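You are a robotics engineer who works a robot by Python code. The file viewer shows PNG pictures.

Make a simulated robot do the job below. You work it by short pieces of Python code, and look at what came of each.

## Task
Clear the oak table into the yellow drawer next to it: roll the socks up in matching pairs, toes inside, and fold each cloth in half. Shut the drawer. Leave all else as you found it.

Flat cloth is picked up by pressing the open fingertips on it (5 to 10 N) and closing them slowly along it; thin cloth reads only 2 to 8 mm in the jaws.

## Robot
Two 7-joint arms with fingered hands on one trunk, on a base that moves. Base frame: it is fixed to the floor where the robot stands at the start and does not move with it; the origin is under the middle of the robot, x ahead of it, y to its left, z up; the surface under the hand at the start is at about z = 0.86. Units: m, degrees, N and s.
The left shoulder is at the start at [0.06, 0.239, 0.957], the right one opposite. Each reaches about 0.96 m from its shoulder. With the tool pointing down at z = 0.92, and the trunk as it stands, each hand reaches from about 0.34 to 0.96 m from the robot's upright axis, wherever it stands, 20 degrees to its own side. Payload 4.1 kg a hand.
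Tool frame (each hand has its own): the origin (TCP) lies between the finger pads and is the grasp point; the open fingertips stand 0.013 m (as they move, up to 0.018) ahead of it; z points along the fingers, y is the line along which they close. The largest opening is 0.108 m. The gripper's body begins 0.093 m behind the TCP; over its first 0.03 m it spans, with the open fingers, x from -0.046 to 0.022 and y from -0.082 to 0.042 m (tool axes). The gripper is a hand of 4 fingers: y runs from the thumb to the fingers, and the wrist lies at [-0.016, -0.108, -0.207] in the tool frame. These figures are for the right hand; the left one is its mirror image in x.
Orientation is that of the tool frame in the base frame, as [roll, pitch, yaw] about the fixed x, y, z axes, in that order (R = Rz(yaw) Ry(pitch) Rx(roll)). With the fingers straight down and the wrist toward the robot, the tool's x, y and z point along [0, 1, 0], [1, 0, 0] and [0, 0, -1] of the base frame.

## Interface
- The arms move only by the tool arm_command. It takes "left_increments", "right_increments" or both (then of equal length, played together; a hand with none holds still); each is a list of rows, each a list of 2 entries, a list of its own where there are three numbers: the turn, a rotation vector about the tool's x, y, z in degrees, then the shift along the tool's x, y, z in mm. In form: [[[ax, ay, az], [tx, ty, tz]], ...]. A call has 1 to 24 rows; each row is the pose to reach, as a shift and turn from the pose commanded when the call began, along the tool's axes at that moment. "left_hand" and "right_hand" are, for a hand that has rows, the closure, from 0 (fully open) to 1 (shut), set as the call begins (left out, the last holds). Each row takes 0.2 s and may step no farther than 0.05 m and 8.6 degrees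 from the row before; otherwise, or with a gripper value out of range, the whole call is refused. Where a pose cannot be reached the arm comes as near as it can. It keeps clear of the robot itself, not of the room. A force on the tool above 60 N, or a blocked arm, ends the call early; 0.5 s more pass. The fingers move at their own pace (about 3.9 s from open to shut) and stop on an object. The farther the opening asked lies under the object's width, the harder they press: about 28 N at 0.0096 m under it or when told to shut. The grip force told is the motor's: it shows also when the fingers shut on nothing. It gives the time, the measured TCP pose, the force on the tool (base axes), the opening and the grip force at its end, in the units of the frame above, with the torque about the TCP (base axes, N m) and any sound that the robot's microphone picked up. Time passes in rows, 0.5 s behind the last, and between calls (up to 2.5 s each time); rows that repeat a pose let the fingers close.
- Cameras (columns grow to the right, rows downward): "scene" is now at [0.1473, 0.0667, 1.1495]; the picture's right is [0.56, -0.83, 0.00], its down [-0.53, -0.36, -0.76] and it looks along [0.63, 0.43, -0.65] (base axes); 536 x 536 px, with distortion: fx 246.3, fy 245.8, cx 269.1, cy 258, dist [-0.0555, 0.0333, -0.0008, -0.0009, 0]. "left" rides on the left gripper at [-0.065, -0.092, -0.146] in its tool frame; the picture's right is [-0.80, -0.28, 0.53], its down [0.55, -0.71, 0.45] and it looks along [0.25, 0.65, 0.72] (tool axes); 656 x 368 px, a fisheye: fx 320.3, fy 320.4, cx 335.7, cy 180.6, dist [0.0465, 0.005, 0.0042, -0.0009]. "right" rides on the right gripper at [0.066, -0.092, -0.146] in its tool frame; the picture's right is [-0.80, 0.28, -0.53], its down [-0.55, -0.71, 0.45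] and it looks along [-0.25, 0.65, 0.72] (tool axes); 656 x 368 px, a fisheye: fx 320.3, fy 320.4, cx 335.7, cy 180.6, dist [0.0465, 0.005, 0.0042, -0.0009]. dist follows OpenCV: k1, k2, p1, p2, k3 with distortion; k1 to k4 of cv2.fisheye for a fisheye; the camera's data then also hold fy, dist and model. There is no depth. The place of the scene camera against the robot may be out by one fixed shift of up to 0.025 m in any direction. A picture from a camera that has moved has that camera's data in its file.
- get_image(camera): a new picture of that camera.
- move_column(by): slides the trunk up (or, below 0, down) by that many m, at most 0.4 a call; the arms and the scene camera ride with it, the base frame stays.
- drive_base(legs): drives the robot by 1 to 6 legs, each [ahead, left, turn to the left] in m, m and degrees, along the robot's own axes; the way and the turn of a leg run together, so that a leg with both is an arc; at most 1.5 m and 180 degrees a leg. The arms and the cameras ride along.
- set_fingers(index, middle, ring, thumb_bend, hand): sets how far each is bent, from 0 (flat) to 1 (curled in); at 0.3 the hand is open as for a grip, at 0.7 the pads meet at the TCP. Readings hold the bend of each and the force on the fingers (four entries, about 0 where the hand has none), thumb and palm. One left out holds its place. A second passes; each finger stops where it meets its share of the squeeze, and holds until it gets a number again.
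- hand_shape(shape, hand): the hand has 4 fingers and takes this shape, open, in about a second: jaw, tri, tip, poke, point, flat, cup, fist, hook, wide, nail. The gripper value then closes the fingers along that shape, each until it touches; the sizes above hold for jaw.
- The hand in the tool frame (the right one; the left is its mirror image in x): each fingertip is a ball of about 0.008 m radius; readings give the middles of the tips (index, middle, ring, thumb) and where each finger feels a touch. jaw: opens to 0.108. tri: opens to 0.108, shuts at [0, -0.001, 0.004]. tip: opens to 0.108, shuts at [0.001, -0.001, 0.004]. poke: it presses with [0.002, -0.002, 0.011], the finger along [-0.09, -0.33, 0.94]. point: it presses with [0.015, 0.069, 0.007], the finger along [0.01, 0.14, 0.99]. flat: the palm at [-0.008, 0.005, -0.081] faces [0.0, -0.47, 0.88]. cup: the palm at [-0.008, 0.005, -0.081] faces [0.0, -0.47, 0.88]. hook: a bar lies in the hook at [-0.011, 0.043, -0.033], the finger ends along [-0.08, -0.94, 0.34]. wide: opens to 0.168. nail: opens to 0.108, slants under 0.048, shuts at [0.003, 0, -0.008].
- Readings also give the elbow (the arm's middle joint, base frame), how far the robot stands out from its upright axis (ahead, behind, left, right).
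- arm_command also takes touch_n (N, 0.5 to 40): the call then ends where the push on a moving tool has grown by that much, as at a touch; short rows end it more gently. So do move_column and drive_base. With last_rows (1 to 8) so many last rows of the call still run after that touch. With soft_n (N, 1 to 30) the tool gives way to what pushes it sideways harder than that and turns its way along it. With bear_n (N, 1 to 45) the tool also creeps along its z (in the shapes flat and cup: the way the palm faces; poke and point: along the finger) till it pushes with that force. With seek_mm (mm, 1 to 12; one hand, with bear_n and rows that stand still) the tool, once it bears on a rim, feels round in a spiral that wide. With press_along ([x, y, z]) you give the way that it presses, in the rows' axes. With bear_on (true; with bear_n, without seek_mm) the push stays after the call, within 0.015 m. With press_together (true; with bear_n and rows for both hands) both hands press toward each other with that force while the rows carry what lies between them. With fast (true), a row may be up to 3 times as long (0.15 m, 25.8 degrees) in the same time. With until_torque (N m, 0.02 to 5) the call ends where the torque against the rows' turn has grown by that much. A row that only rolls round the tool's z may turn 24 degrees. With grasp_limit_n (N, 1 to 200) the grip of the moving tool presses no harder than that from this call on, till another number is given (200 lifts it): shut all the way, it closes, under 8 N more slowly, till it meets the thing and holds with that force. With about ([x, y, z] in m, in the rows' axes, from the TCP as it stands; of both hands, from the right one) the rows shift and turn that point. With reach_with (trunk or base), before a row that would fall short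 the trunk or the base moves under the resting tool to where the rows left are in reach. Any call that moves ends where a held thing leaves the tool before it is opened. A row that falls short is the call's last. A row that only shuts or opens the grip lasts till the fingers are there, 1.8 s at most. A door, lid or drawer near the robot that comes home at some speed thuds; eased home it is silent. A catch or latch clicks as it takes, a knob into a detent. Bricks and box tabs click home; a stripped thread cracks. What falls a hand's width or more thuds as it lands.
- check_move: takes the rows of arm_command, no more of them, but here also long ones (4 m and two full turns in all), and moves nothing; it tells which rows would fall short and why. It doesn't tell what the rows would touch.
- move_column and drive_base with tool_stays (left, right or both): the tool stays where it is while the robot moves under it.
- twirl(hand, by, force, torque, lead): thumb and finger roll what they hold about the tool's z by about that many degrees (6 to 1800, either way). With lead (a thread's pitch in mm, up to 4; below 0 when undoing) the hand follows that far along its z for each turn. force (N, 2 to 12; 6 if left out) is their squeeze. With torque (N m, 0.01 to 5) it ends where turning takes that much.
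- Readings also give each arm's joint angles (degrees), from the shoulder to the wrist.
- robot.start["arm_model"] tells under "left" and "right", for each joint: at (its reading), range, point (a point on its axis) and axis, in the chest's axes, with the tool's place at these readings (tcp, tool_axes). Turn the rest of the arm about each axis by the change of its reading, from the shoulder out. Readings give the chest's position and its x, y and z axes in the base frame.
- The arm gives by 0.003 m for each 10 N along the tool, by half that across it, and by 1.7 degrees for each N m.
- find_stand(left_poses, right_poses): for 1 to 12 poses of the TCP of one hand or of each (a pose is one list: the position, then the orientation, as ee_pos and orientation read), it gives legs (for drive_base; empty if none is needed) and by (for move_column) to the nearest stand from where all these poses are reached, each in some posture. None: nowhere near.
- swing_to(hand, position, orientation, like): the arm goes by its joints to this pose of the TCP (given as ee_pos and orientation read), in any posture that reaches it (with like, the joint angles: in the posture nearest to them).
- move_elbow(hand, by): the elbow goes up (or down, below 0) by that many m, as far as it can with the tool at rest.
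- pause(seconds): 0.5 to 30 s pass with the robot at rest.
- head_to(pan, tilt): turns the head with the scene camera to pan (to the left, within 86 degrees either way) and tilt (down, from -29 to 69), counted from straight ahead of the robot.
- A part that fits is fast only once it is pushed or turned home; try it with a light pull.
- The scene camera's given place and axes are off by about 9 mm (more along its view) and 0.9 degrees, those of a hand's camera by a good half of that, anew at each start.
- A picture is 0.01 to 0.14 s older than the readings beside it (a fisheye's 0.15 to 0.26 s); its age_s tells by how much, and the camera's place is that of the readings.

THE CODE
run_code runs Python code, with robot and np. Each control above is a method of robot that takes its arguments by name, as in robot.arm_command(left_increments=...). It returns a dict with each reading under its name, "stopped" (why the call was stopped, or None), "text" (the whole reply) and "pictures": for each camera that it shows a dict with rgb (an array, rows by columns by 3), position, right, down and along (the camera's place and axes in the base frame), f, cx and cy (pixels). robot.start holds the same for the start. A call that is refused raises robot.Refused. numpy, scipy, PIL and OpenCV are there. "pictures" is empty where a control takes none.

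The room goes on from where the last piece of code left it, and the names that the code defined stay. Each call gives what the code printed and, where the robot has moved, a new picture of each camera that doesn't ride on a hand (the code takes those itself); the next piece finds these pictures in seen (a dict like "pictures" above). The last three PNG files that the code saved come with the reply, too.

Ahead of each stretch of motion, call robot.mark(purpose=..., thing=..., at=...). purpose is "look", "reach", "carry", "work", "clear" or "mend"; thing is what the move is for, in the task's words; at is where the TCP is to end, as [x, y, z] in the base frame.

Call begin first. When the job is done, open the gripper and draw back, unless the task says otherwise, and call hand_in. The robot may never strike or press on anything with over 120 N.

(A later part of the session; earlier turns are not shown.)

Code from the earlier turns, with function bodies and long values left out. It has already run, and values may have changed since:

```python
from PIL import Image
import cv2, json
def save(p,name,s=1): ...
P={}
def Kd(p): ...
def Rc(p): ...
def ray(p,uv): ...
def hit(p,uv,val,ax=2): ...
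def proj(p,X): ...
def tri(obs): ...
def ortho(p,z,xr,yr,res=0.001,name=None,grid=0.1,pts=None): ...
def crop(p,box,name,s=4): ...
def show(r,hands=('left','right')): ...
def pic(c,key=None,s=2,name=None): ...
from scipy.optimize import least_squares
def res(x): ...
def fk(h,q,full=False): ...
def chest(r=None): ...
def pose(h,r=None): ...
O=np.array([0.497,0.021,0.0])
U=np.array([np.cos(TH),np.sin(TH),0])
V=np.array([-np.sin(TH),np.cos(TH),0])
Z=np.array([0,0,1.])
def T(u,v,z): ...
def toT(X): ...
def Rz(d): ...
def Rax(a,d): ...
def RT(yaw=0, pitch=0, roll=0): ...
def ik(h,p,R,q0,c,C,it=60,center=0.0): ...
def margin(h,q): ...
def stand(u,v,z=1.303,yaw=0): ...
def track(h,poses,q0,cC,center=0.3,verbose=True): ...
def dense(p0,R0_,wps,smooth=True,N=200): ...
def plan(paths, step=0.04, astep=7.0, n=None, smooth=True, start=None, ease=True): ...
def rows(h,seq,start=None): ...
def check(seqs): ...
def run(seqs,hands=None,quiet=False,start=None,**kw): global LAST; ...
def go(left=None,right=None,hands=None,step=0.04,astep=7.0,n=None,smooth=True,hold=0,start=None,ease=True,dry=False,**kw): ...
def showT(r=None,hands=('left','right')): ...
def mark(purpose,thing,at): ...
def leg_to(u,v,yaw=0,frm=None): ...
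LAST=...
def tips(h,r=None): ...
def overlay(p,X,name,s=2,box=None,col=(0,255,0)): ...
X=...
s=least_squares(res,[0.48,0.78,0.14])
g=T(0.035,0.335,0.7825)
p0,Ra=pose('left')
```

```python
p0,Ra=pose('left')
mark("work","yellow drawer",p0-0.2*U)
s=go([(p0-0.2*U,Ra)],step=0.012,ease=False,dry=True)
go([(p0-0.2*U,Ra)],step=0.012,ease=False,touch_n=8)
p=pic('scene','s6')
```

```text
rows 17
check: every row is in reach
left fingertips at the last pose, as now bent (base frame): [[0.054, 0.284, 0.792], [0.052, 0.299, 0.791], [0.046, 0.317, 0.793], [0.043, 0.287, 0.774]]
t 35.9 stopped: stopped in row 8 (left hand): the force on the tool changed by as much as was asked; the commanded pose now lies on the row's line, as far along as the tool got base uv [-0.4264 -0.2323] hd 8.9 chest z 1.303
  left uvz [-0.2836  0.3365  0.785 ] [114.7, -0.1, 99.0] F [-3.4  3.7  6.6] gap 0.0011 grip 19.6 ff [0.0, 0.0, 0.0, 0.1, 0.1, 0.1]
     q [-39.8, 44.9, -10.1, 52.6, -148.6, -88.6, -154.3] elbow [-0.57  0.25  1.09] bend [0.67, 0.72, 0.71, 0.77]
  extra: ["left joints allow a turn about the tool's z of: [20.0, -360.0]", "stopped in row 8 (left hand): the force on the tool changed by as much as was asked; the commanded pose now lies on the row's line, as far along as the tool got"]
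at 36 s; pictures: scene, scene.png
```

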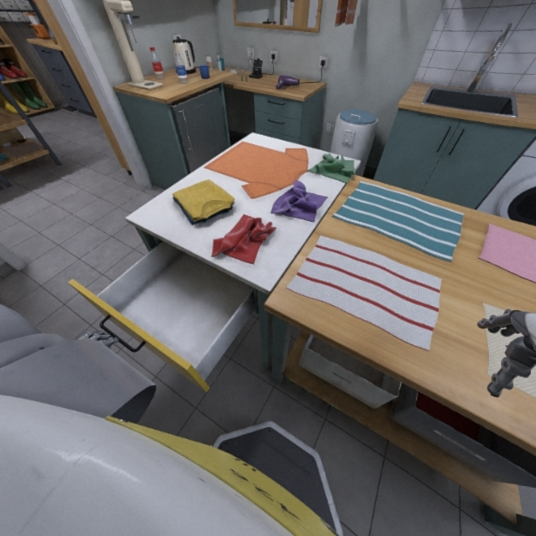

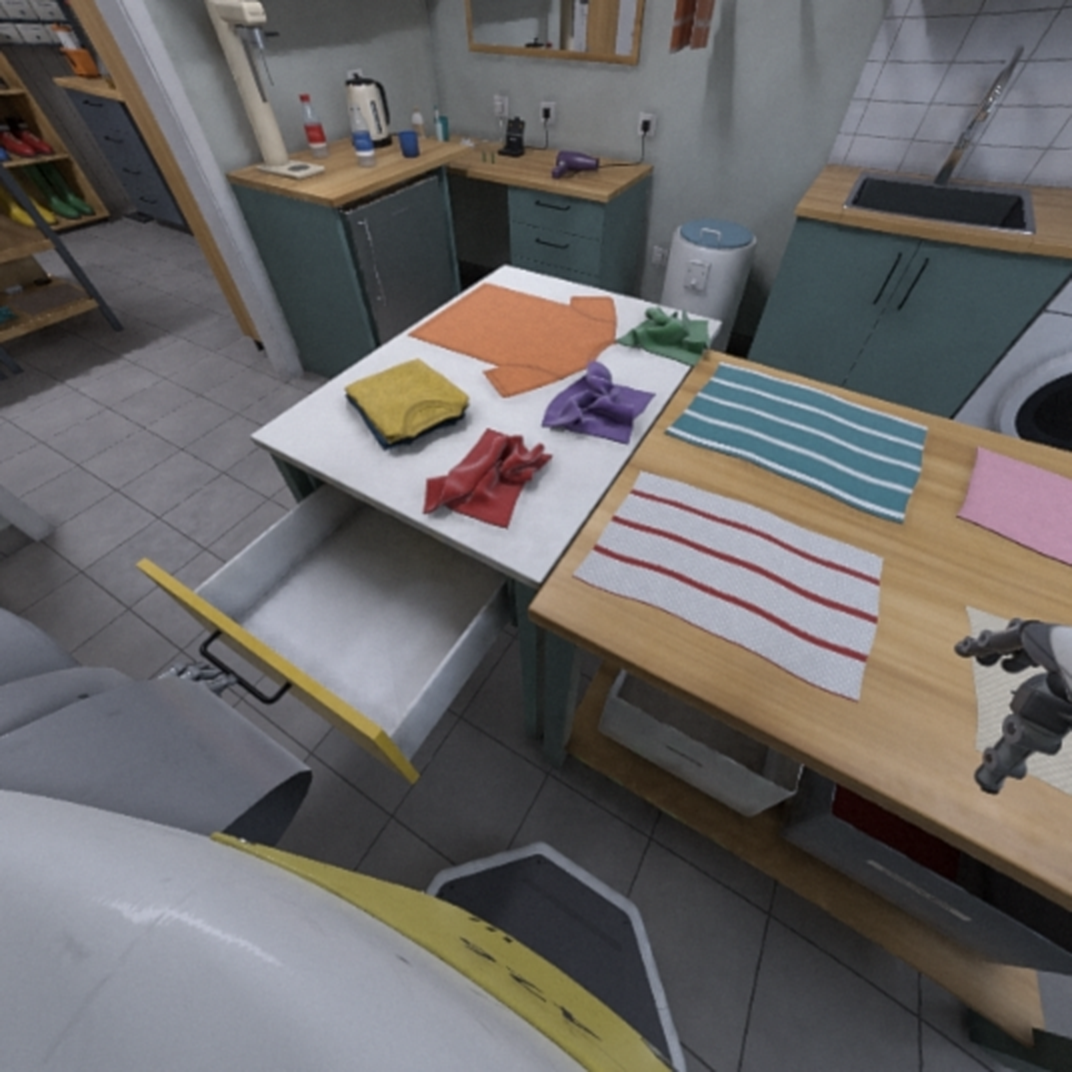

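```python
def orthoT(p,z,ur,vr,res=0.001,name=None,grid=0.05,pts=None):
    us=np.arange(ur[1],ur[0],-res); vs=np.arange(vr[1],vr[0],-res)
    Vv,Uu=np.meshgrid(vs,us); X=O+Uu.reshape(-1,1)*U+Vv.reshape(-1,1)*V+z*Z
    uv=proj(p,X).astype(np.float32)
    im=np.ascontiguousarray(cv2.remap(p['rgb'],uv[:,0].reshape(Uu.shape),uv[:,1].reshape(Uu.shape),cv2.INTER_CUBIC))
    if grid:
        ov=im.copy(); gu=np.arange(np.ceil(ur[0]/grid)*grid,ur[1],grid); gv=np.arange(np.ceil(vr[0]/grid)*grid,vr[1],grid)
        for g in gu: r_=int(round((ur[1]-g)/res)); cv2.line(ov,(0,r_),(im.shape[1],r_),(0,255,255),1)
        for g in gv: c=int(round((vr[1]-g)/res)); cv2.line(ov,(c,0),(c,im.shape[0]),(0,255,255),1)
        im=cv2.addWeighted(ov,0.3,im,0.7,0)
        for g in gu: r_=int(round((ur[1]-g)/res)); cv2.putText(im,'%.2f'%g,(2,r_-2),0,0.4,(0,255,0),1)
        for g in gv: c=int(round((vr[1]-g)/res)); cv2.putText(im,'%.2f'%g,(c+2,12),0,0.4,(0,255,0),1)
    if pts is not None:
        for q in pts: cv2.circle(im,(int(round((vr[1]-q[1])/res)),int(round((ur[1]-q[0])/res))),3,(255,0,255),-1)
    if name: Image.fromarray(im).save(name)
    return im
def hitT(p,uv,val,ax=2):
    v=ray(p,uv); o=toT(p['position']); d=np.stack([v@U,v@V,v[:,2]],1); t=(val-o[ax])/d[:,ax]; return o+d*t[:,None]
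def triT(obs): X,e=tri(obs); return toT(X),e
p=P['s6']
print('towel corners',triT([(P['s1'],[301/2,550/2]),(P['s2'],[373/2,752/2]),(P['s3'],[305/2,805/2]),(p,[573/2,576/2])]),
 triT([(P['s1'],[612/2,442/2]),(p,[857/2,701/2])]),triT([(P['s1'],[518/2,386/2]),(P['s3'],[501/2,577/2]),(p,[883/2,558/2])]))
print('front top',hitT(p,[[138/2,565/2],[146/2,558/2],[374/2,740/2],[385/2,729/2]],0.822))
print('front bottom',hitT(p,[[414/2,783/2]],0.584))
print('handle',hitT(p,[[203/2,651/2],[270/2,702/2],[288/2,685/2]],0.784))
crop(p,(50,220,290,410),'c.png',5)
orthoT(p,0.86,(-0.05,0.85),(-0.7,0.1),0.001,'o.png')
pl=pic('left','l7')
```

```text
towel corners (array([ 0.0771, -0.0292,  0.8698]), [0.0008, 0.002, 0.0005, 0.0021]) (array([ 0.0922, -0.4258,  0.8668]), [0.0007, 0.0007]) (array([ 0.3419, -0.4318,  0.8667]), [0.0036, 0.0026, 0.0055])
front top [[-0.2313  0.6086  0.822 ]
 [-0.2161  0.6104  0.822 ]
 [-0.2399  0.0873  0.822 ]
 [-0.2222  0.0842  0.822 ]]
front bottom [[-0.2402  0.0818  0.584 ]]
handle [[-0.2725  0.4163  0.784 ]
 [-0.2735  0.2656  0.784 ]
 [-0.243   0.2626  0.784 ]]
at 36 s; pictures: c.png, o.png, left.png
```

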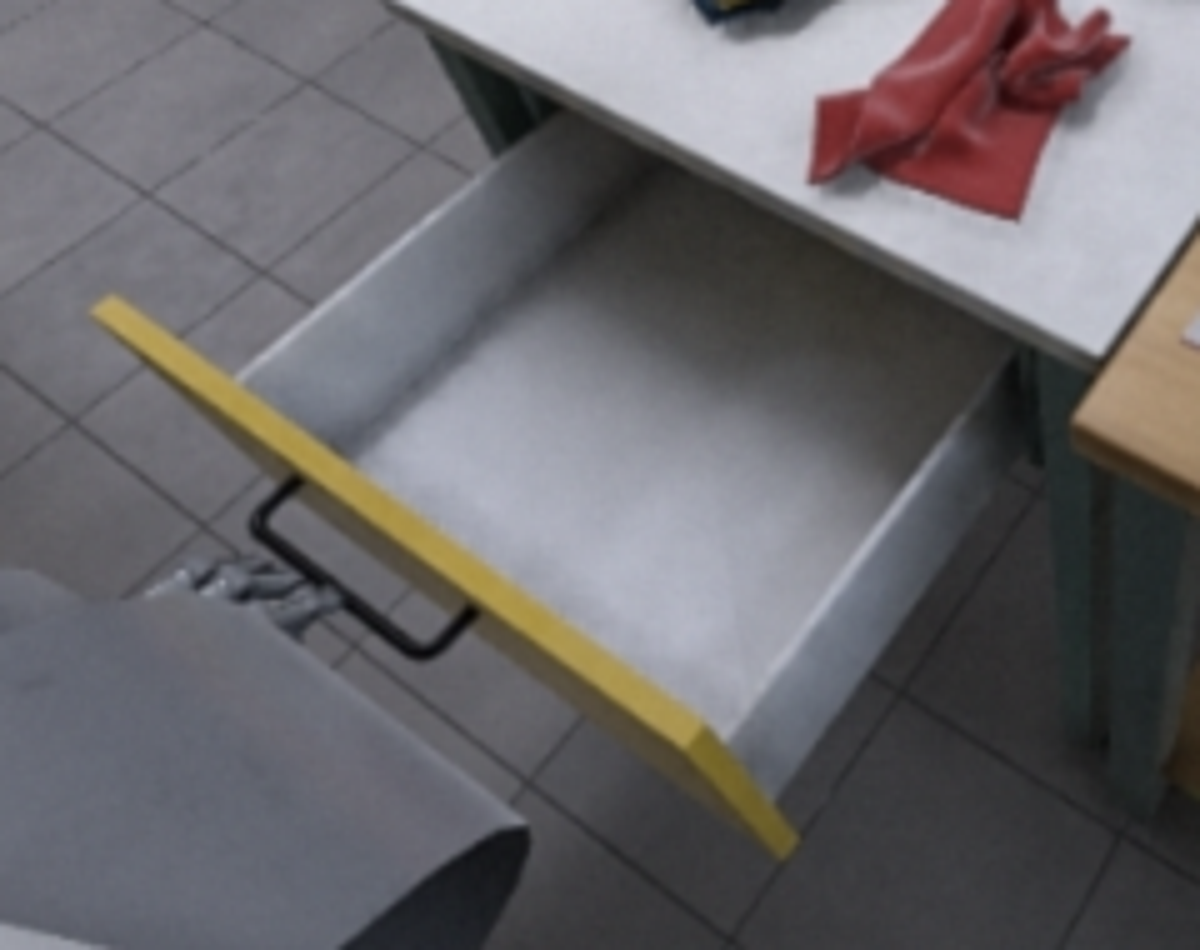

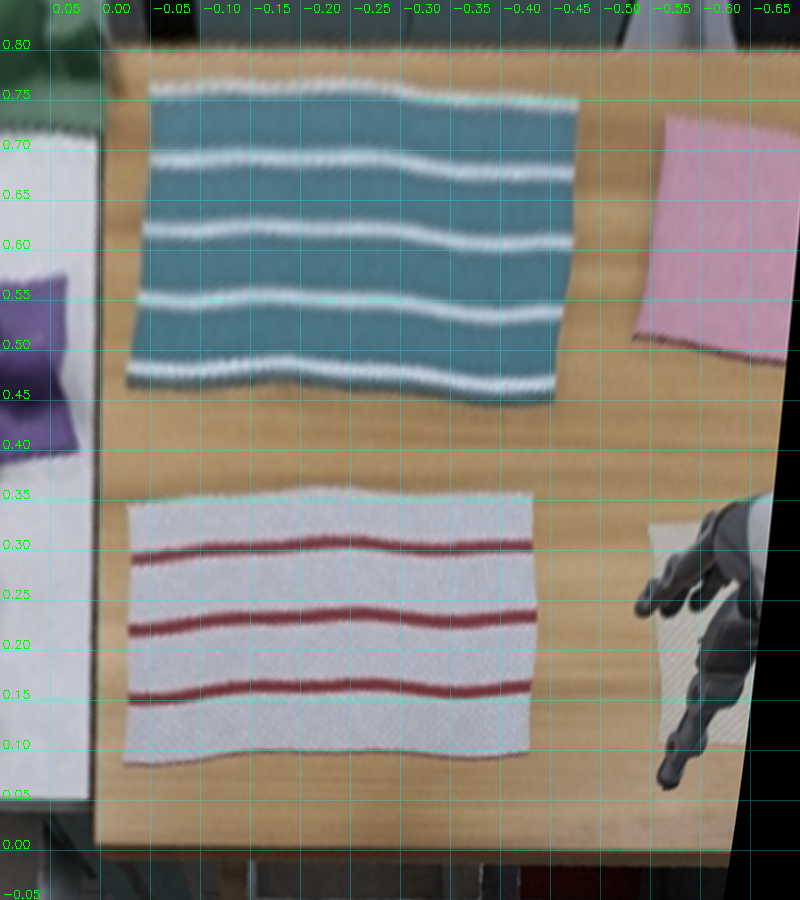

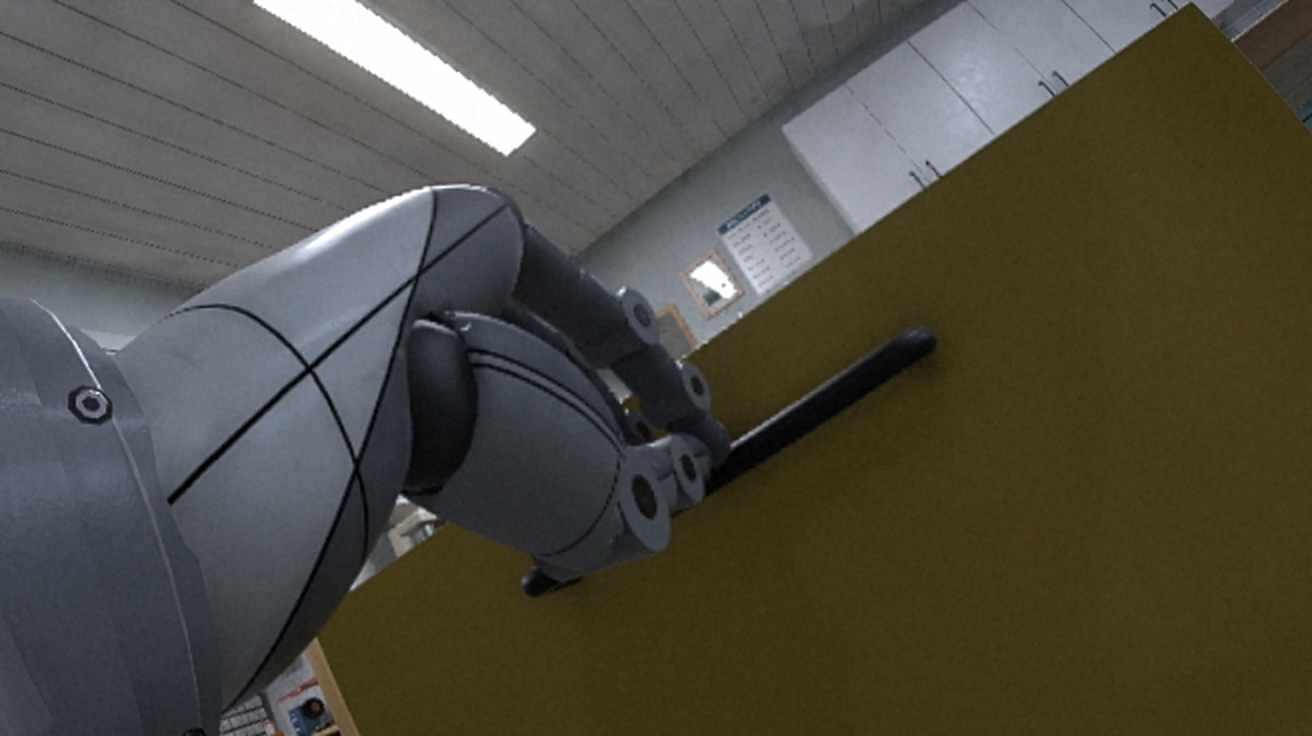

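```python
import os; print(os.cpu_count())
p=P['s6']
def cp(x,y): return [50+x/5,220+y/5]
for z in [0.70,0.72,0.74,0.76]:
    print(z,hitT(p,[cp(240,372),cp(555,112),cp(728,738),cp(1010,352)],z)[:,:2].ravel())
for z in [0.59,0.6,0.61,0.62]: print('floor',z,hitT(p,[cp(350,450),cp(655,165)],z)[:,:2].ravel())
L=[(T(-0.31,0.335,0.83),RT(0,62)),(T(-0.25,0.30,0.95),RT(0,40)),(T(-0.03,0.15,1.05),RT(-10,10))]
s=go(L,dry=True)
_=track('left',s['left'][::2],LAST['left_joint angles'],chest())
```

```text
2
0.7 [-0.1973  0.6088  0.1166  0.6017 -0.212   0.1195  0.1085  0.1204]
0.72 [-0.1997  0.5885  0.1062  0.5815 -0.214   0.1118  0.0983  0.1126]
0.74 [-0.202   0.5682  0.0958  0.5614 -0.216   0.104   0.088   0.1048]
0.76 [-0.2044  0.5479  0.0854  0.5413 -0.2179  0.0963  0.0778  0.0971]
floor 0.59 [-0.1856  0.5764  0.1716  0.5744]
floor 0.6 [-0.1867  0.5679  0.1664  0.5659]
floor 0.61 [-0.1879  0.5594  0.1612  0.5574]
floor 0.62 [-0.1891  0.5508  0.156   0.5489]
rows 12
check: left hand would fall short: row 4, 5, 6, 7, 8, 9, 10, 11, 12 (row 4: joint 1, 7 at its end (1 is at the shoulder); short by 0.01 m and 1.0 degrees; another posture of the arm reaches the last pose; with reach_with the robot looks for a place from which the rows are in reach)
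left fingertips at the last pose, as now bent (base frame): [[0.456, 0.151, 1.045], [0.447, 0.174, 1.047], [0.452, 0.192, 1.05], [0.452, 0.16, 1.051]]
[-0.305  0.336  0.812] [ -46.   49.  -12.   60. -144.  -87. -157.] err 0.0000 m 15 elbow [-0.59  0.26  1.13]
[-0.297  0.326  0.881] [ -63.   56.   -1.   85. -142.  -68. -160.] err 0.0000 m 3 elbow [-0.63  0.28  1.23]
[-0.249  0.299  0.951] [ -65.   47.   27.  113. -163.  -31. -139.] err 0.0926 m 1 elbow [-0.66  0.24  1.22]
[-0.193  0.264  0.997] [ -65.   56.   34.  129. -160.   -7. -136.] err 0.1136 m 1 elbow [-0.63  0.29  1.25]
[-0.128  0.219  1.031] [ -65.   63.   38.  134. -117.   18. -171.] err 0.0251 m 1 elbow [-0.6   0.31  1.28]
[-0.061  0.172  1.048] [ -54.   80.   37.  135. -121.   33. -152.] err 0.0000 m 9 elbow [-0.49  0.37  1.31]
at 36 s; pictures: scene
```

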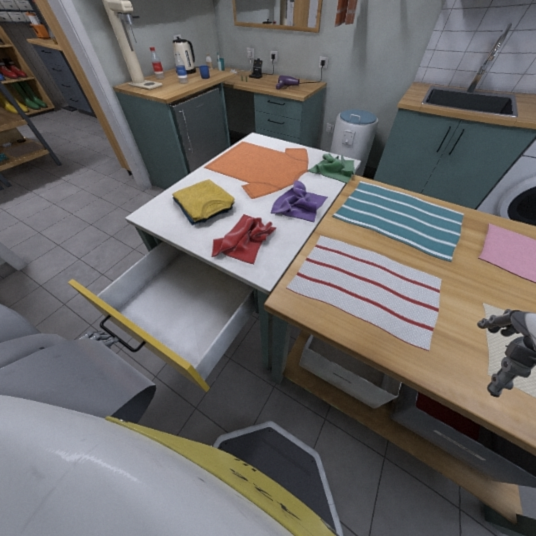

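```python
mark("clear","yellow drawer handle",T(-0.305,0.335,0.835))
go([(T(-0.305,0.335,0.835),RT(0,60))],hands={'left':0.6},step=0.02)
mark("look","socks",LAST['right_ee_pos'])
LAST=robot.head_to(pan=-5,tilt=45)
print(hitT(P['s3'],[[1012/2,662/2],[1010/2,625/2],[810/2,535/2],[1030/2,900/2]],0.0))
ortho(P['s3'],0.0,(-0.8,2.6),(-2.6,0.6),0.004,'o.png',grid=0.5)
```

```text
t 37.0 stopped: None base uv [-0.4262 -0.2323] hd 8.8 chest z 1.3029
  left uvz [-0.3035  0.3342  0.8328] [120.4, 0.4, 99.1] F [-0.1 -0.2  0.1] gap 0.0424 grip 0.1 ff [0.0, 0.0, 0.0, 0.0, 0.1, 0.1]
     q [-51.7, 51.6, -8.8, 69.0, -143.5, -80.1, -158.1] elbow [-0.61  0.27  1.16] bend [0.53, 0.54, 0.54, 0.54]
  extra: ["left joints allow a turn about the tool's z of: [30.0, -160.0]"]
[[-0.1904 -2.2998  0.    ]
 [-0.1001 -2.5164  0.    ]
 [ 0.711  -2.3395  0.    ]
 [-0.5404 -1.4503  0.    ]]
at 38 s; pictures: scene, o.png
```

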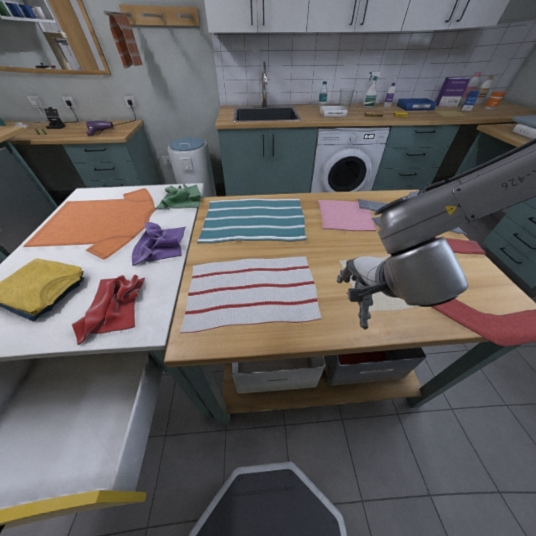

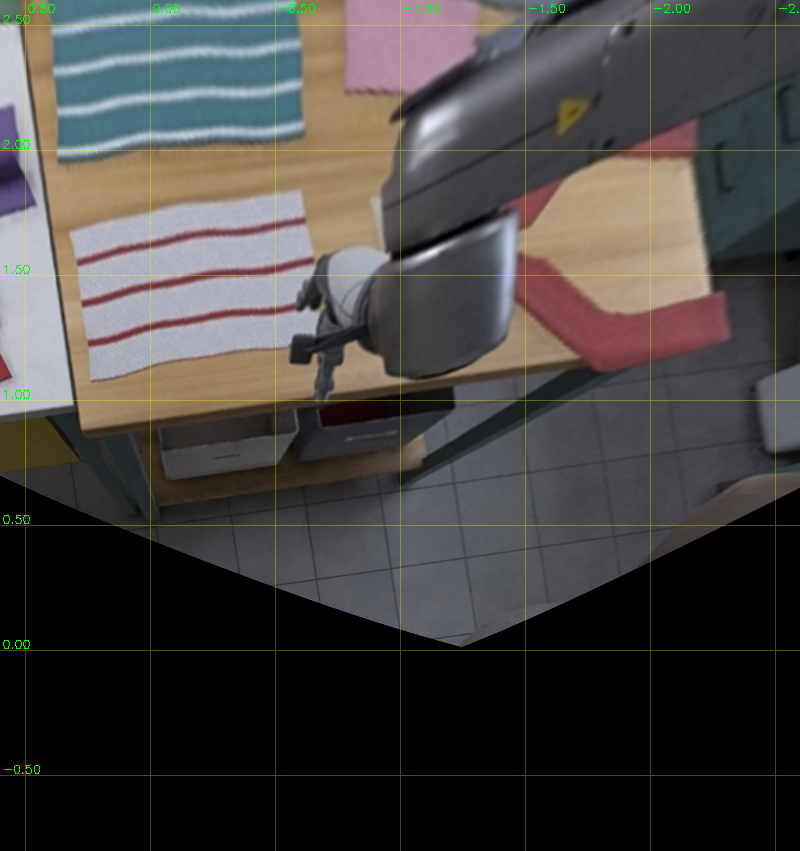

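```python
mark("look","floor beside the oak table",LAST['right_ee_pos'])
LAST=robot.head_to(pan=-80,tilt=45)
p=pic('scene','s7')
pr=pic('right','r7')
```

```text
at 40 s; pictures: scene, scene.png, right.png
```

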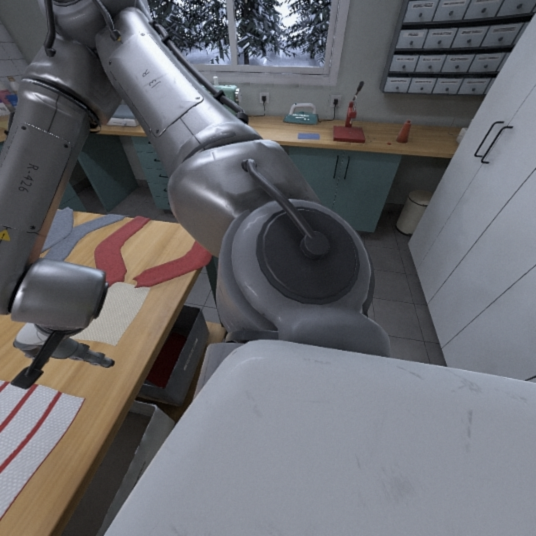

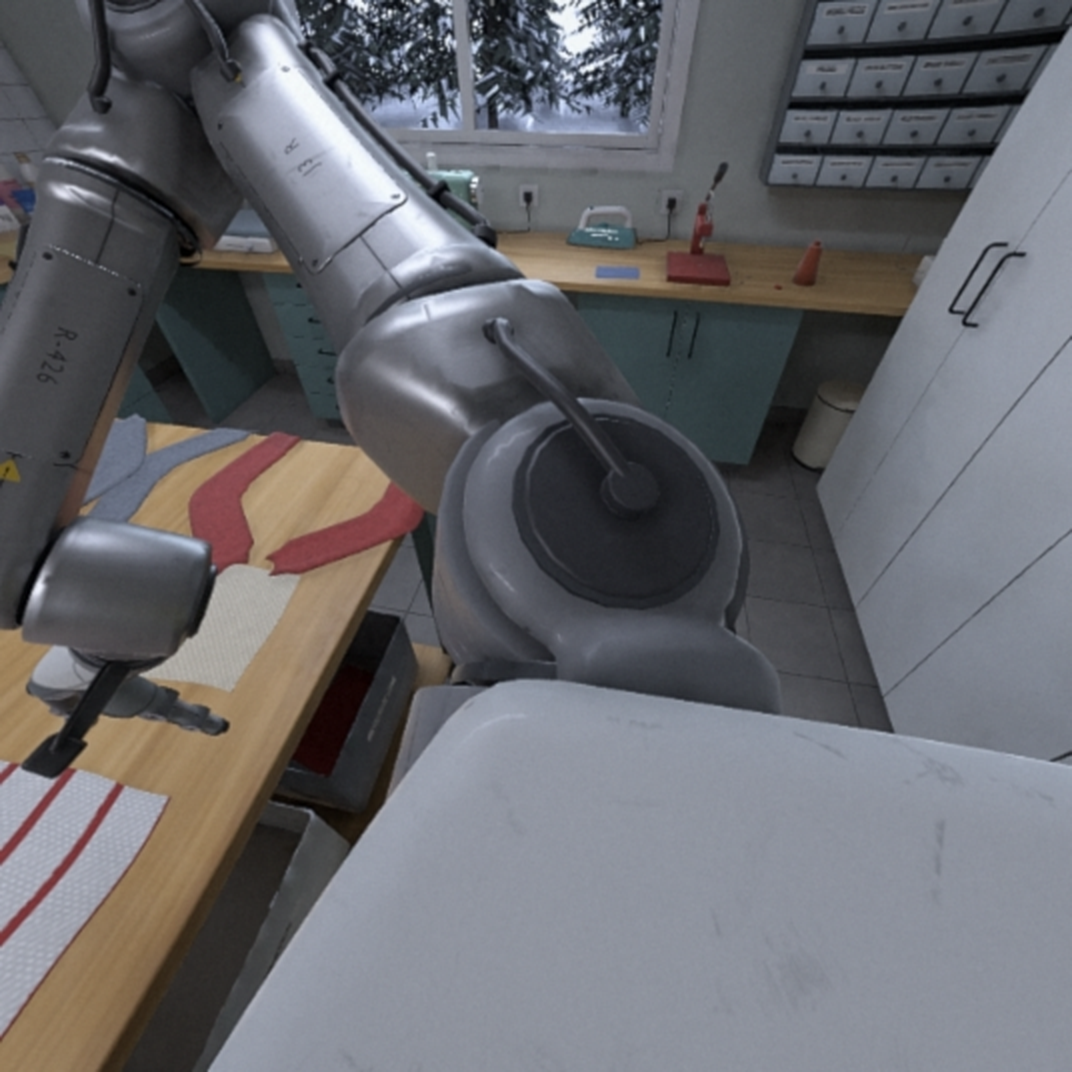

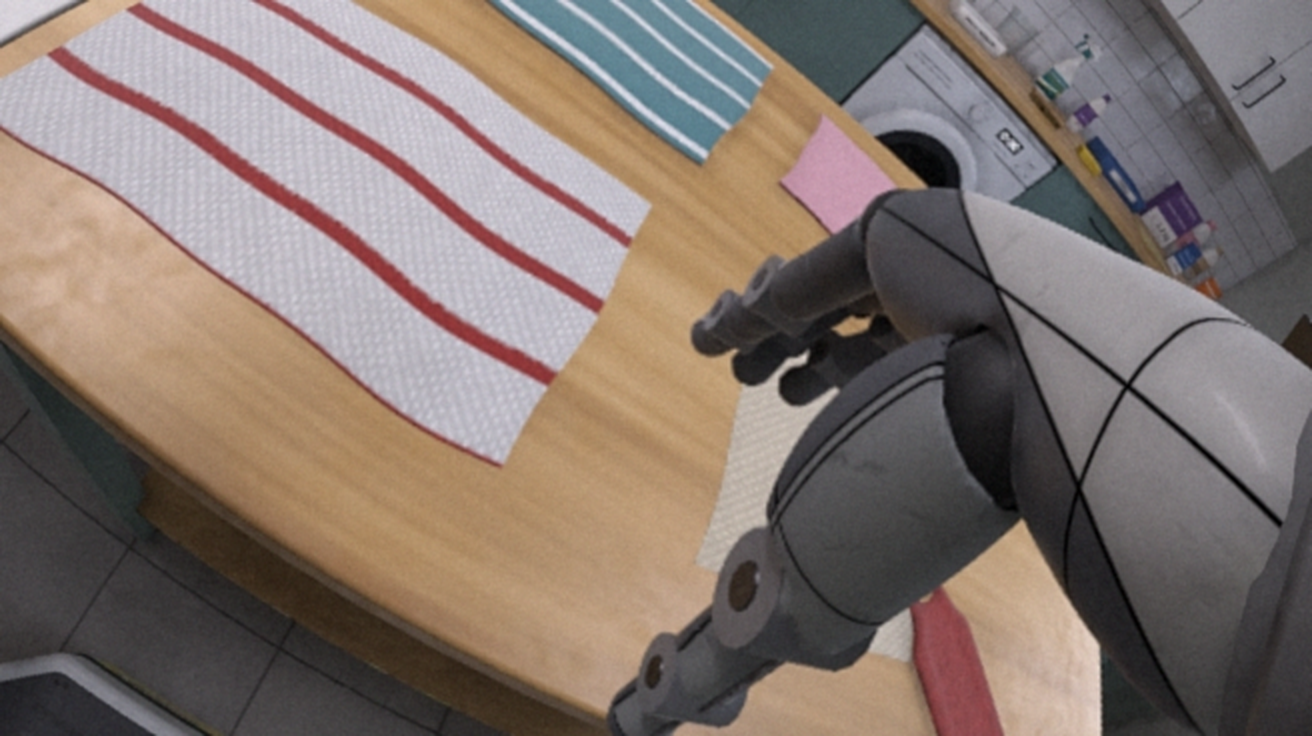

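```python
print(hitT(P['s7'],[[818/2,487/2],[855/2,607/2],[893/2,730/2],[750/2,464/2]],0.0))
mark("reach","socks",T(0.04,-1.13,1.03))
lg=leg_to(-0.39,-0.90); print(lg)
LAST=robot.drive_base(legs=[lg]); showT()
mark("look","socks",LAST['right_ee_pos'])
LAST=robot.head_to(pan=0,tilt=48)
p=pic('scene','s8')
orthoT(p,0.863,(-0.08,0.85),(-1.2,-0.45),0.001,'o.png')
pr=pic('right','r8')
```

```text
[[-1.3468 -2.2221  0.    ]
 [-1.3325 -1.5444  0.    ]
 [-1.3236 -1.089   0.    ]
 [-1.0527 -2.3401  0.    ]]
[0.0374, -0.6676, 0.2]
t 44.1 stopped: None base uv [-0.396  -0.8953] hd 8.4 chest z 1.3029
  left uvz [-0.2662 -0.3289  0.8321] [120.2, 0.5, 98.7] F [-0.4  0.5  0.7] gap 0.0437 grip 0.1 ff [0.0, 0.1, 0.0, 0.1, 0.1, 0.0]
     q [-51.7, 51.5, -8.8, 68.9, -143.6, -80.3, -158.0] elbow [-0.57 -0.39  1.16] bend [0.54, 0.54, 0.54, 0.53]
  right uvz [ 0.072  -1.121   1.0311] [-180.0, 0.0, 98.7] F [-0.9  0.5 -1. ] gap 0.1078 grip 0.1 ff [0.0, 0.0, 0.1, 0.1, 0.1, 0.0]
     q [105.9, 68.1, -118.5, 137.3, -137.5, 58.9, -71.1] elbow [-0.05 -1.38  1.47] bend [0.3, 0.3, 0.3, 0.3]
at 46 s; pictures: scene, scene.png, o.png, right.png
```

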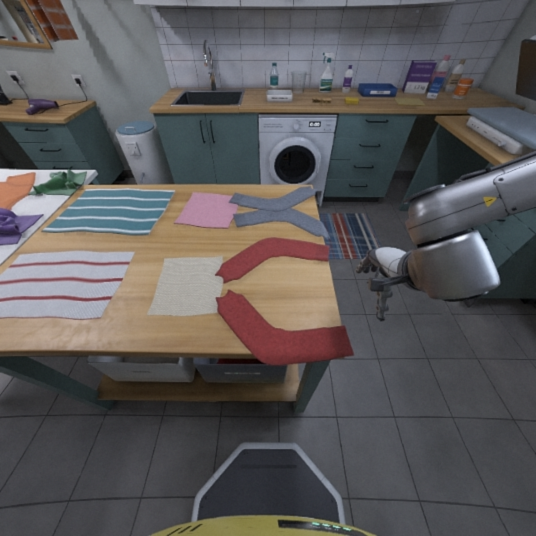

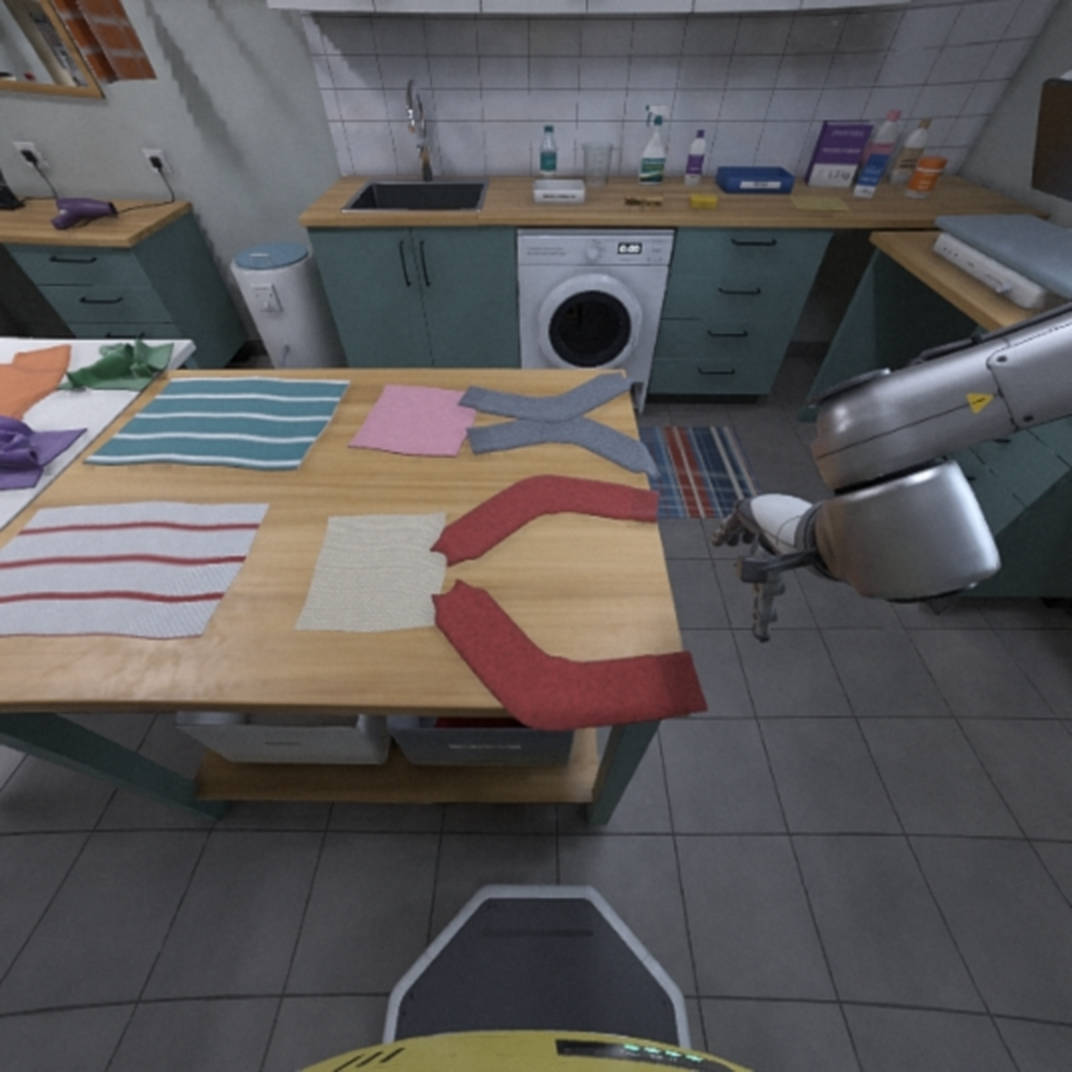

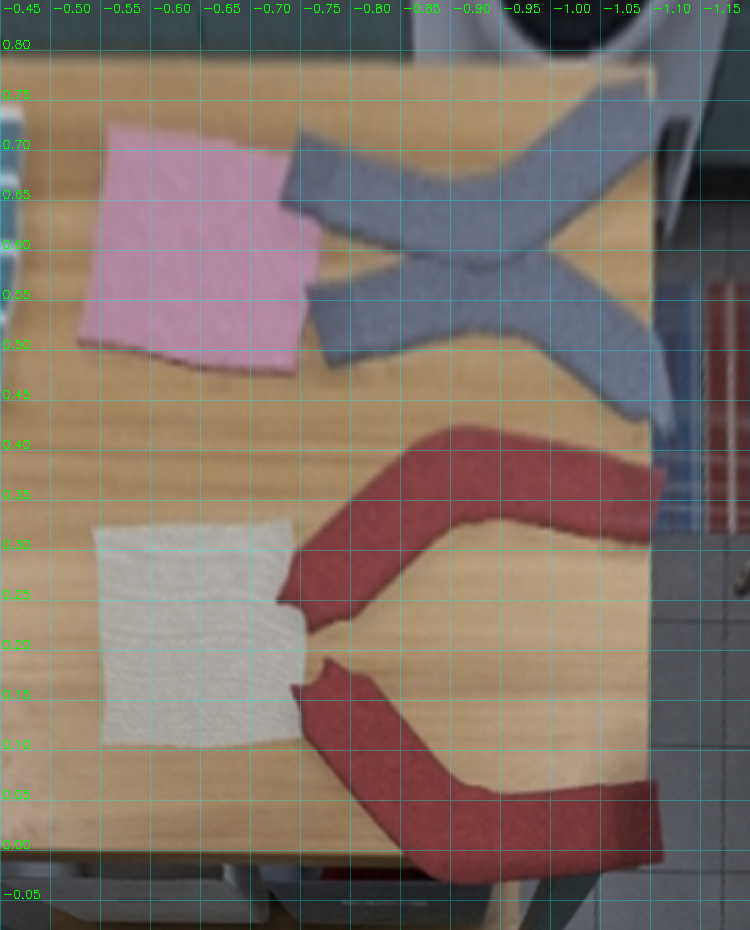

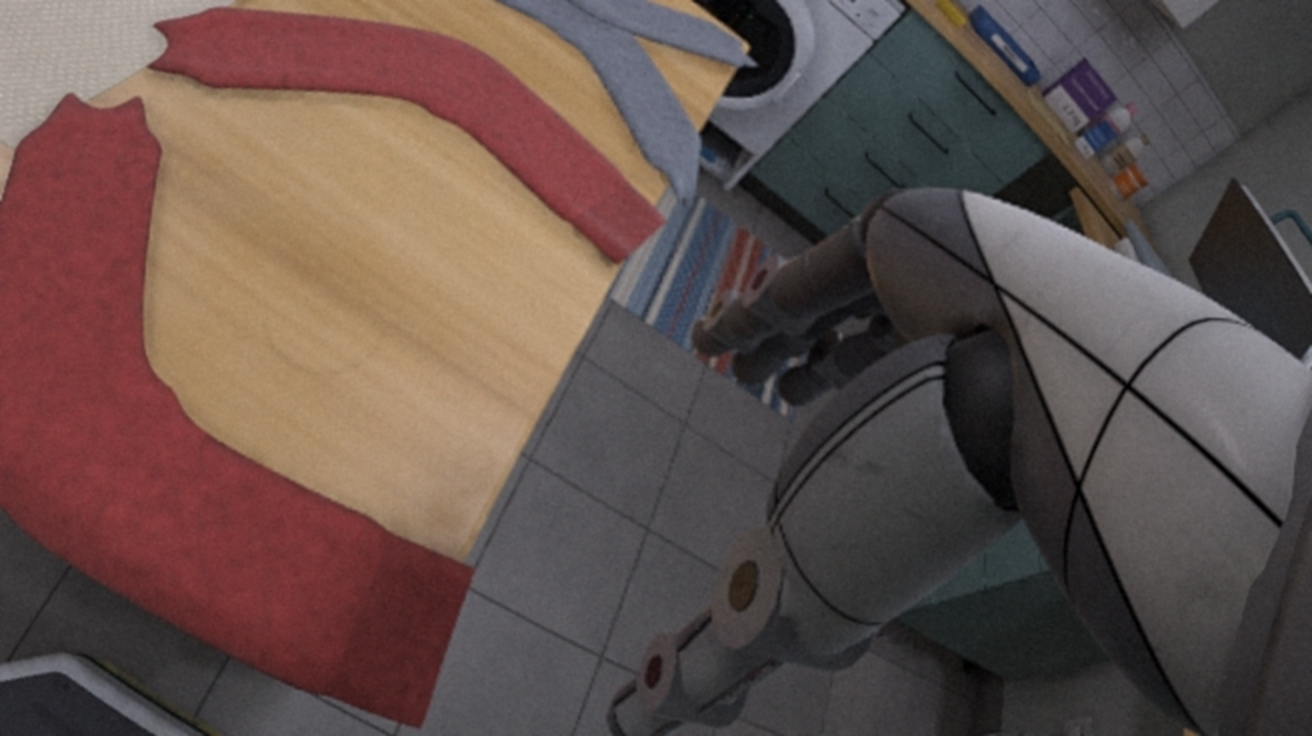

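```python
overlay(P['r8'],tips('right'),'a.png',5,(290,120,440,368))
o1=orthoT(P['s8'],0.863,(0.05,0.35),(-0.92,-0.68),0.0005,grid=0.02)
o2=orthoT(P['r8'],0.863,(0.05,0.35),(-0.92,-0.68),0.0005,grid=0.02)
Image.fromarray(np.hstack([o1,o2])).save('o.png')
for a,b in [([433,596],[72,94]),([458,580],[139,98]),([430,549],[153,23]),([449,566],[149,66]),([690,652],[472,568]),([706,712],[423,727]),([657,521],[623,263]),([660,491],[666,220])]:
    print(triT([(P['s8'],np.array(a)/2-0.25),(P['r8'],np.array(b)/2-0.25)]))
print(triT([(P['s8'],np.array([201,636])/2-0.25),(P['r7'],np.array([500,467])/2-0.25),(P['s6'],np.array([857,701])/2-0.25),(P['s7'],np.array([168,796])/2-0.25)]))
```

```text
(array([ 0.1687, -0.7415,  0.8572]), [0.0027, 0.0027])
(array([ 0.1966, -0.7764,  0.8575]), [0.0019, 0.0019])
(array([ 0.2522, -0.7262,  0.8618]), [0.0004, 0.0004])
(array([ 0.2194, -0.7606,  0.8616]), [0.0012, 0.0012])
(array([ 0.0777, -1.1112,  0.8471]), [0.0018, 0.0018])
(array([-0.004 , -1.1224,  0.8337]), [0.0018, 0.0018])
(array([ 0.3071, -1.1013,  0.8676]), [0.0022, 0.0022])
(array([ 0.368 , -1.1143,  0.8756]), [0.0002, 0.0002])
(array([ 0.0929, -0.4276,  0.8667]), [0.0015, 0.0034, 0.0027, 0.0027])
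at 46 s; pictures: a.png, o.png
```

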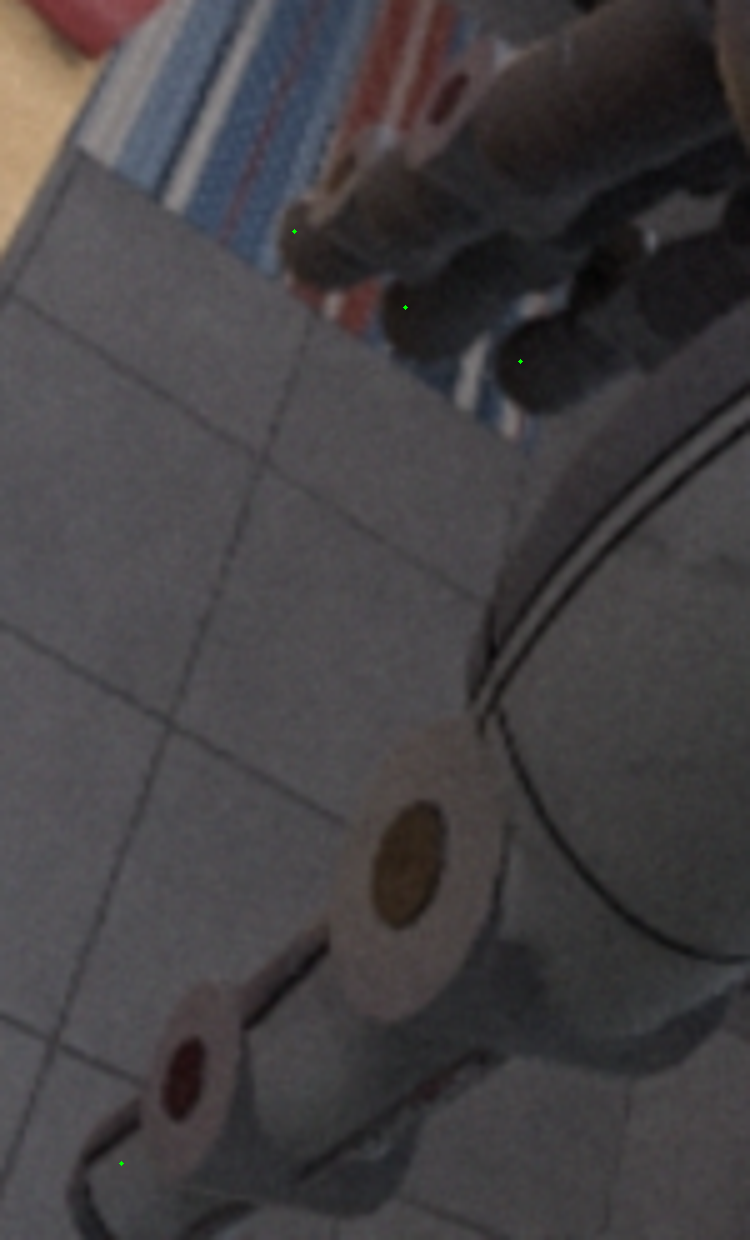

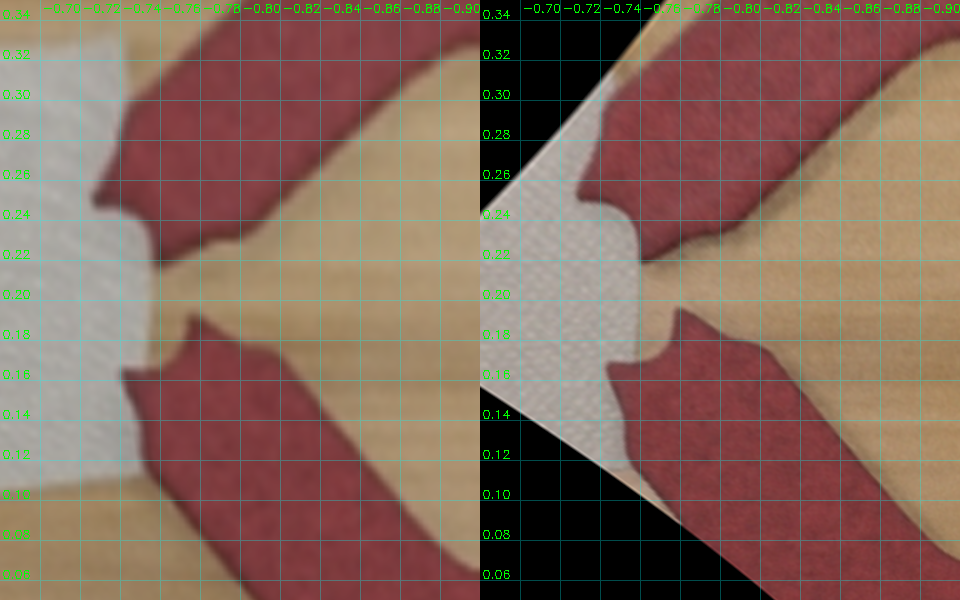

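```python
orthoT(P['r8'],0.863,(-0.06,0.12),(-1.16,-0.9),0.0003,'o.png',grid=0.02)
for y0,y1 in [(93,-102),(-87,-282)]:
    ym=lambda f:y0+(y1-y0)*f
    W=[(T(0.035,-1.07,0.95),RT(y0*0.7)),(T(0.035,-1.055,0.878),RT(y0)),(T(0.08,-0.95,1.08),RT(ym(0.05))),(T(0.16,-0.87,1.27),RT(ym(0.5))),(T(0.27,-0.80,1.27),RT(ym(0.95))),(T(0.33,-0.92,1.08),RT(y1)),(T(0.345,-1.055,0.89),RT(y1))]
    s=go(right=W,dry=True)
    _=track('right',s['right'][::6],LAST['right_joint angles'],chest())
```

```text
rows 66
check: right hand would fall short: row 13, 14, 15, 16, 17, 18, 19, 20, 21, 22, 23, 24 (row 13: joint 3 at its end (1 is at the shoulder); short by 0.029 m and 16.0 degrees; another posture of the arm reaches the last pose; with reach_with the robot looks for a place from which the rows are in reach)
right fingertips at the last pose, as now bent (base frame): [[1.009, -1.028, 0.886], [0.99, -1.028, 0.886], [0.972, -1.027, 0.89], [0.999, -0.905, 0.888]]
[ 0.068 -1.118  1.029] [  45.   70.  -45.  136. -132.   81. -112.] err 0.0000 m 8 elbow [-0.12 -1.46  1.24]
[ 0.045 -1.092  1.001] [  58.   78.  -69.  134. -127.   51. -132.] err 0.0000 m 10 elbow [-0.12 -1.47  1.31]
[ 0.035 -1.069  0.947] [  97.   63. -127.  122. -132.    9. -141.] err 0.0000 m 20 elbow [-0.02 -1.38  1.42]
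[ 0.04  -1.037  0.902] [ 101.   44. -137.  112. -145.   -9. -137.] err 0.0000 m 10 elbow [ 0.04 -1.27  1.42]
[ 0.088 -0.939  1.105] [ 134.   39. -137.  117. -145.  -10.  -96.] err 0.0000 m 10 elbow [-0.04 -1.17  1.6 ]
[ 0.123 -0.9    1.22 ] [ 159.   23. -144.  118. -152.   -3.  -32.] err 0.0000 m 3 elbow [-0.16 -1.04  1.68]
[ 0.161 -0.869  1.27 ] [ 169.   -3. -146.  108. -163.  -19.   33.] err 0.1019 m 1 elbow [-0.23 -0.88  1.63]
[ 0.207 -0.829  1.27 ] [ 169.  -19. -146.   87. -163.  -52.   79.] err 0.1894 m 1 elbow [-0.24 -0.81  1.55]
[ 0.258 -0.801  1.27 ] [ 149.  -16. -146.   50. -163.  -95.  117.] err 0.2657 m 1 elbow [-0.13 -0.84  1.52]
[ 0.314 -0.866  1.163] [ 132.  -12. -146.   42. -163.  -98.  130.] err 0.3148 m 1 elbow [-0.05 -0.88  1.47]
[ 0.339 -0.975  1.   ] [ 122.   -9. -146.   54. -163.  -81.  131.] err 0.3839 m 1 elbow [-0.01 -0.91  1.43]
rows 64
check: right hand would fall short: row 14, 15, 16, 17, 18, 19, 20, 21, 22, 23, 24 (row 14: joint 7 at its end (1 is at the shoulder); short by 0.009 m and 102.0 degrees; another posture of the arm reaches the last pose; with reach_with the robot looks for a place from which the rows are in reach)
right fingertips at the last pose, as now bent (base frame): [[0.997, -0.905, 0.886], [1.016, -0.905, 0.886], [1.034, -0.906, 0.89], [1.007, -1.028, 0.888]]
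[ 0.068 -1.117  1.029] [  77.   72.  -83.  138. -133.   76.  -85.] err 0.0000 m 6 elbow [-0.07 -1.43  1.36]
[ 0.043 -1.09   0.996] [  99.   47. -112.  133. -124.   85.  -32.] err 0.0000 m 11 elbow [ 0.04 -1.28  1.42]
[ 0.035 -1.066  0.929] [  92.   33. -114.  116. -108.   88.   -7.] err 0.0000 m 27 elbow [ 0.07 -1.21  1.35]
[ 0.05  -1.012  0.95 ] [  96.   27. -112.  103.  -87.   88.    2.] err 0.0000 m 27 elbow [ 0.08 -1.16  1.36]
[ 0.096 -0.928  1.134] [ 119.   24. -117.   86.  -51.   93.   -3.] err 0.0000 m 22 elbow [ 0.03 -1.1   1.51]
[ 0.132 -0.893  1.24 ] [ 125.   23. -126.   67.  -22.  104.   16.] err 0.0000 m 11 elbow [ 0.02 -1.08  1.53]
[ 0.172 -0.859  1.27 ] [ 117.   25. -117.   55.  -12.  100.   53.] err 0.0000 m 15 elbow [ 0.04 -1.11  1.5 ]
[ 0.221 -0.819  1.27 ] [106.  27. -95.  51. -26.  83.  94.] err 0.0000 m 32 elbow [ 0.06 -1.14  1.44]
[ 0.272 -0.8    1.269] [109.  30. -99.  56. -30.  61. 125.] err 0.0000 m 47 elbow [ 0.05 -1.15  1.46]
[ 0.327 -0.906  1.102] [ 90.  36. -95.  57. -41.  52. 121.] err 0.0000 m 51 elbow [ 0.07 -1.23  1.35]
[ 0.343 -1.007  0.955] [ 71.  36. -84.  47. -49.  54. 107.] err 0.0000 m 45 elbow [ 0.05 -1.26  1.23]
at 46 s; pictures: scene, o.png
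```

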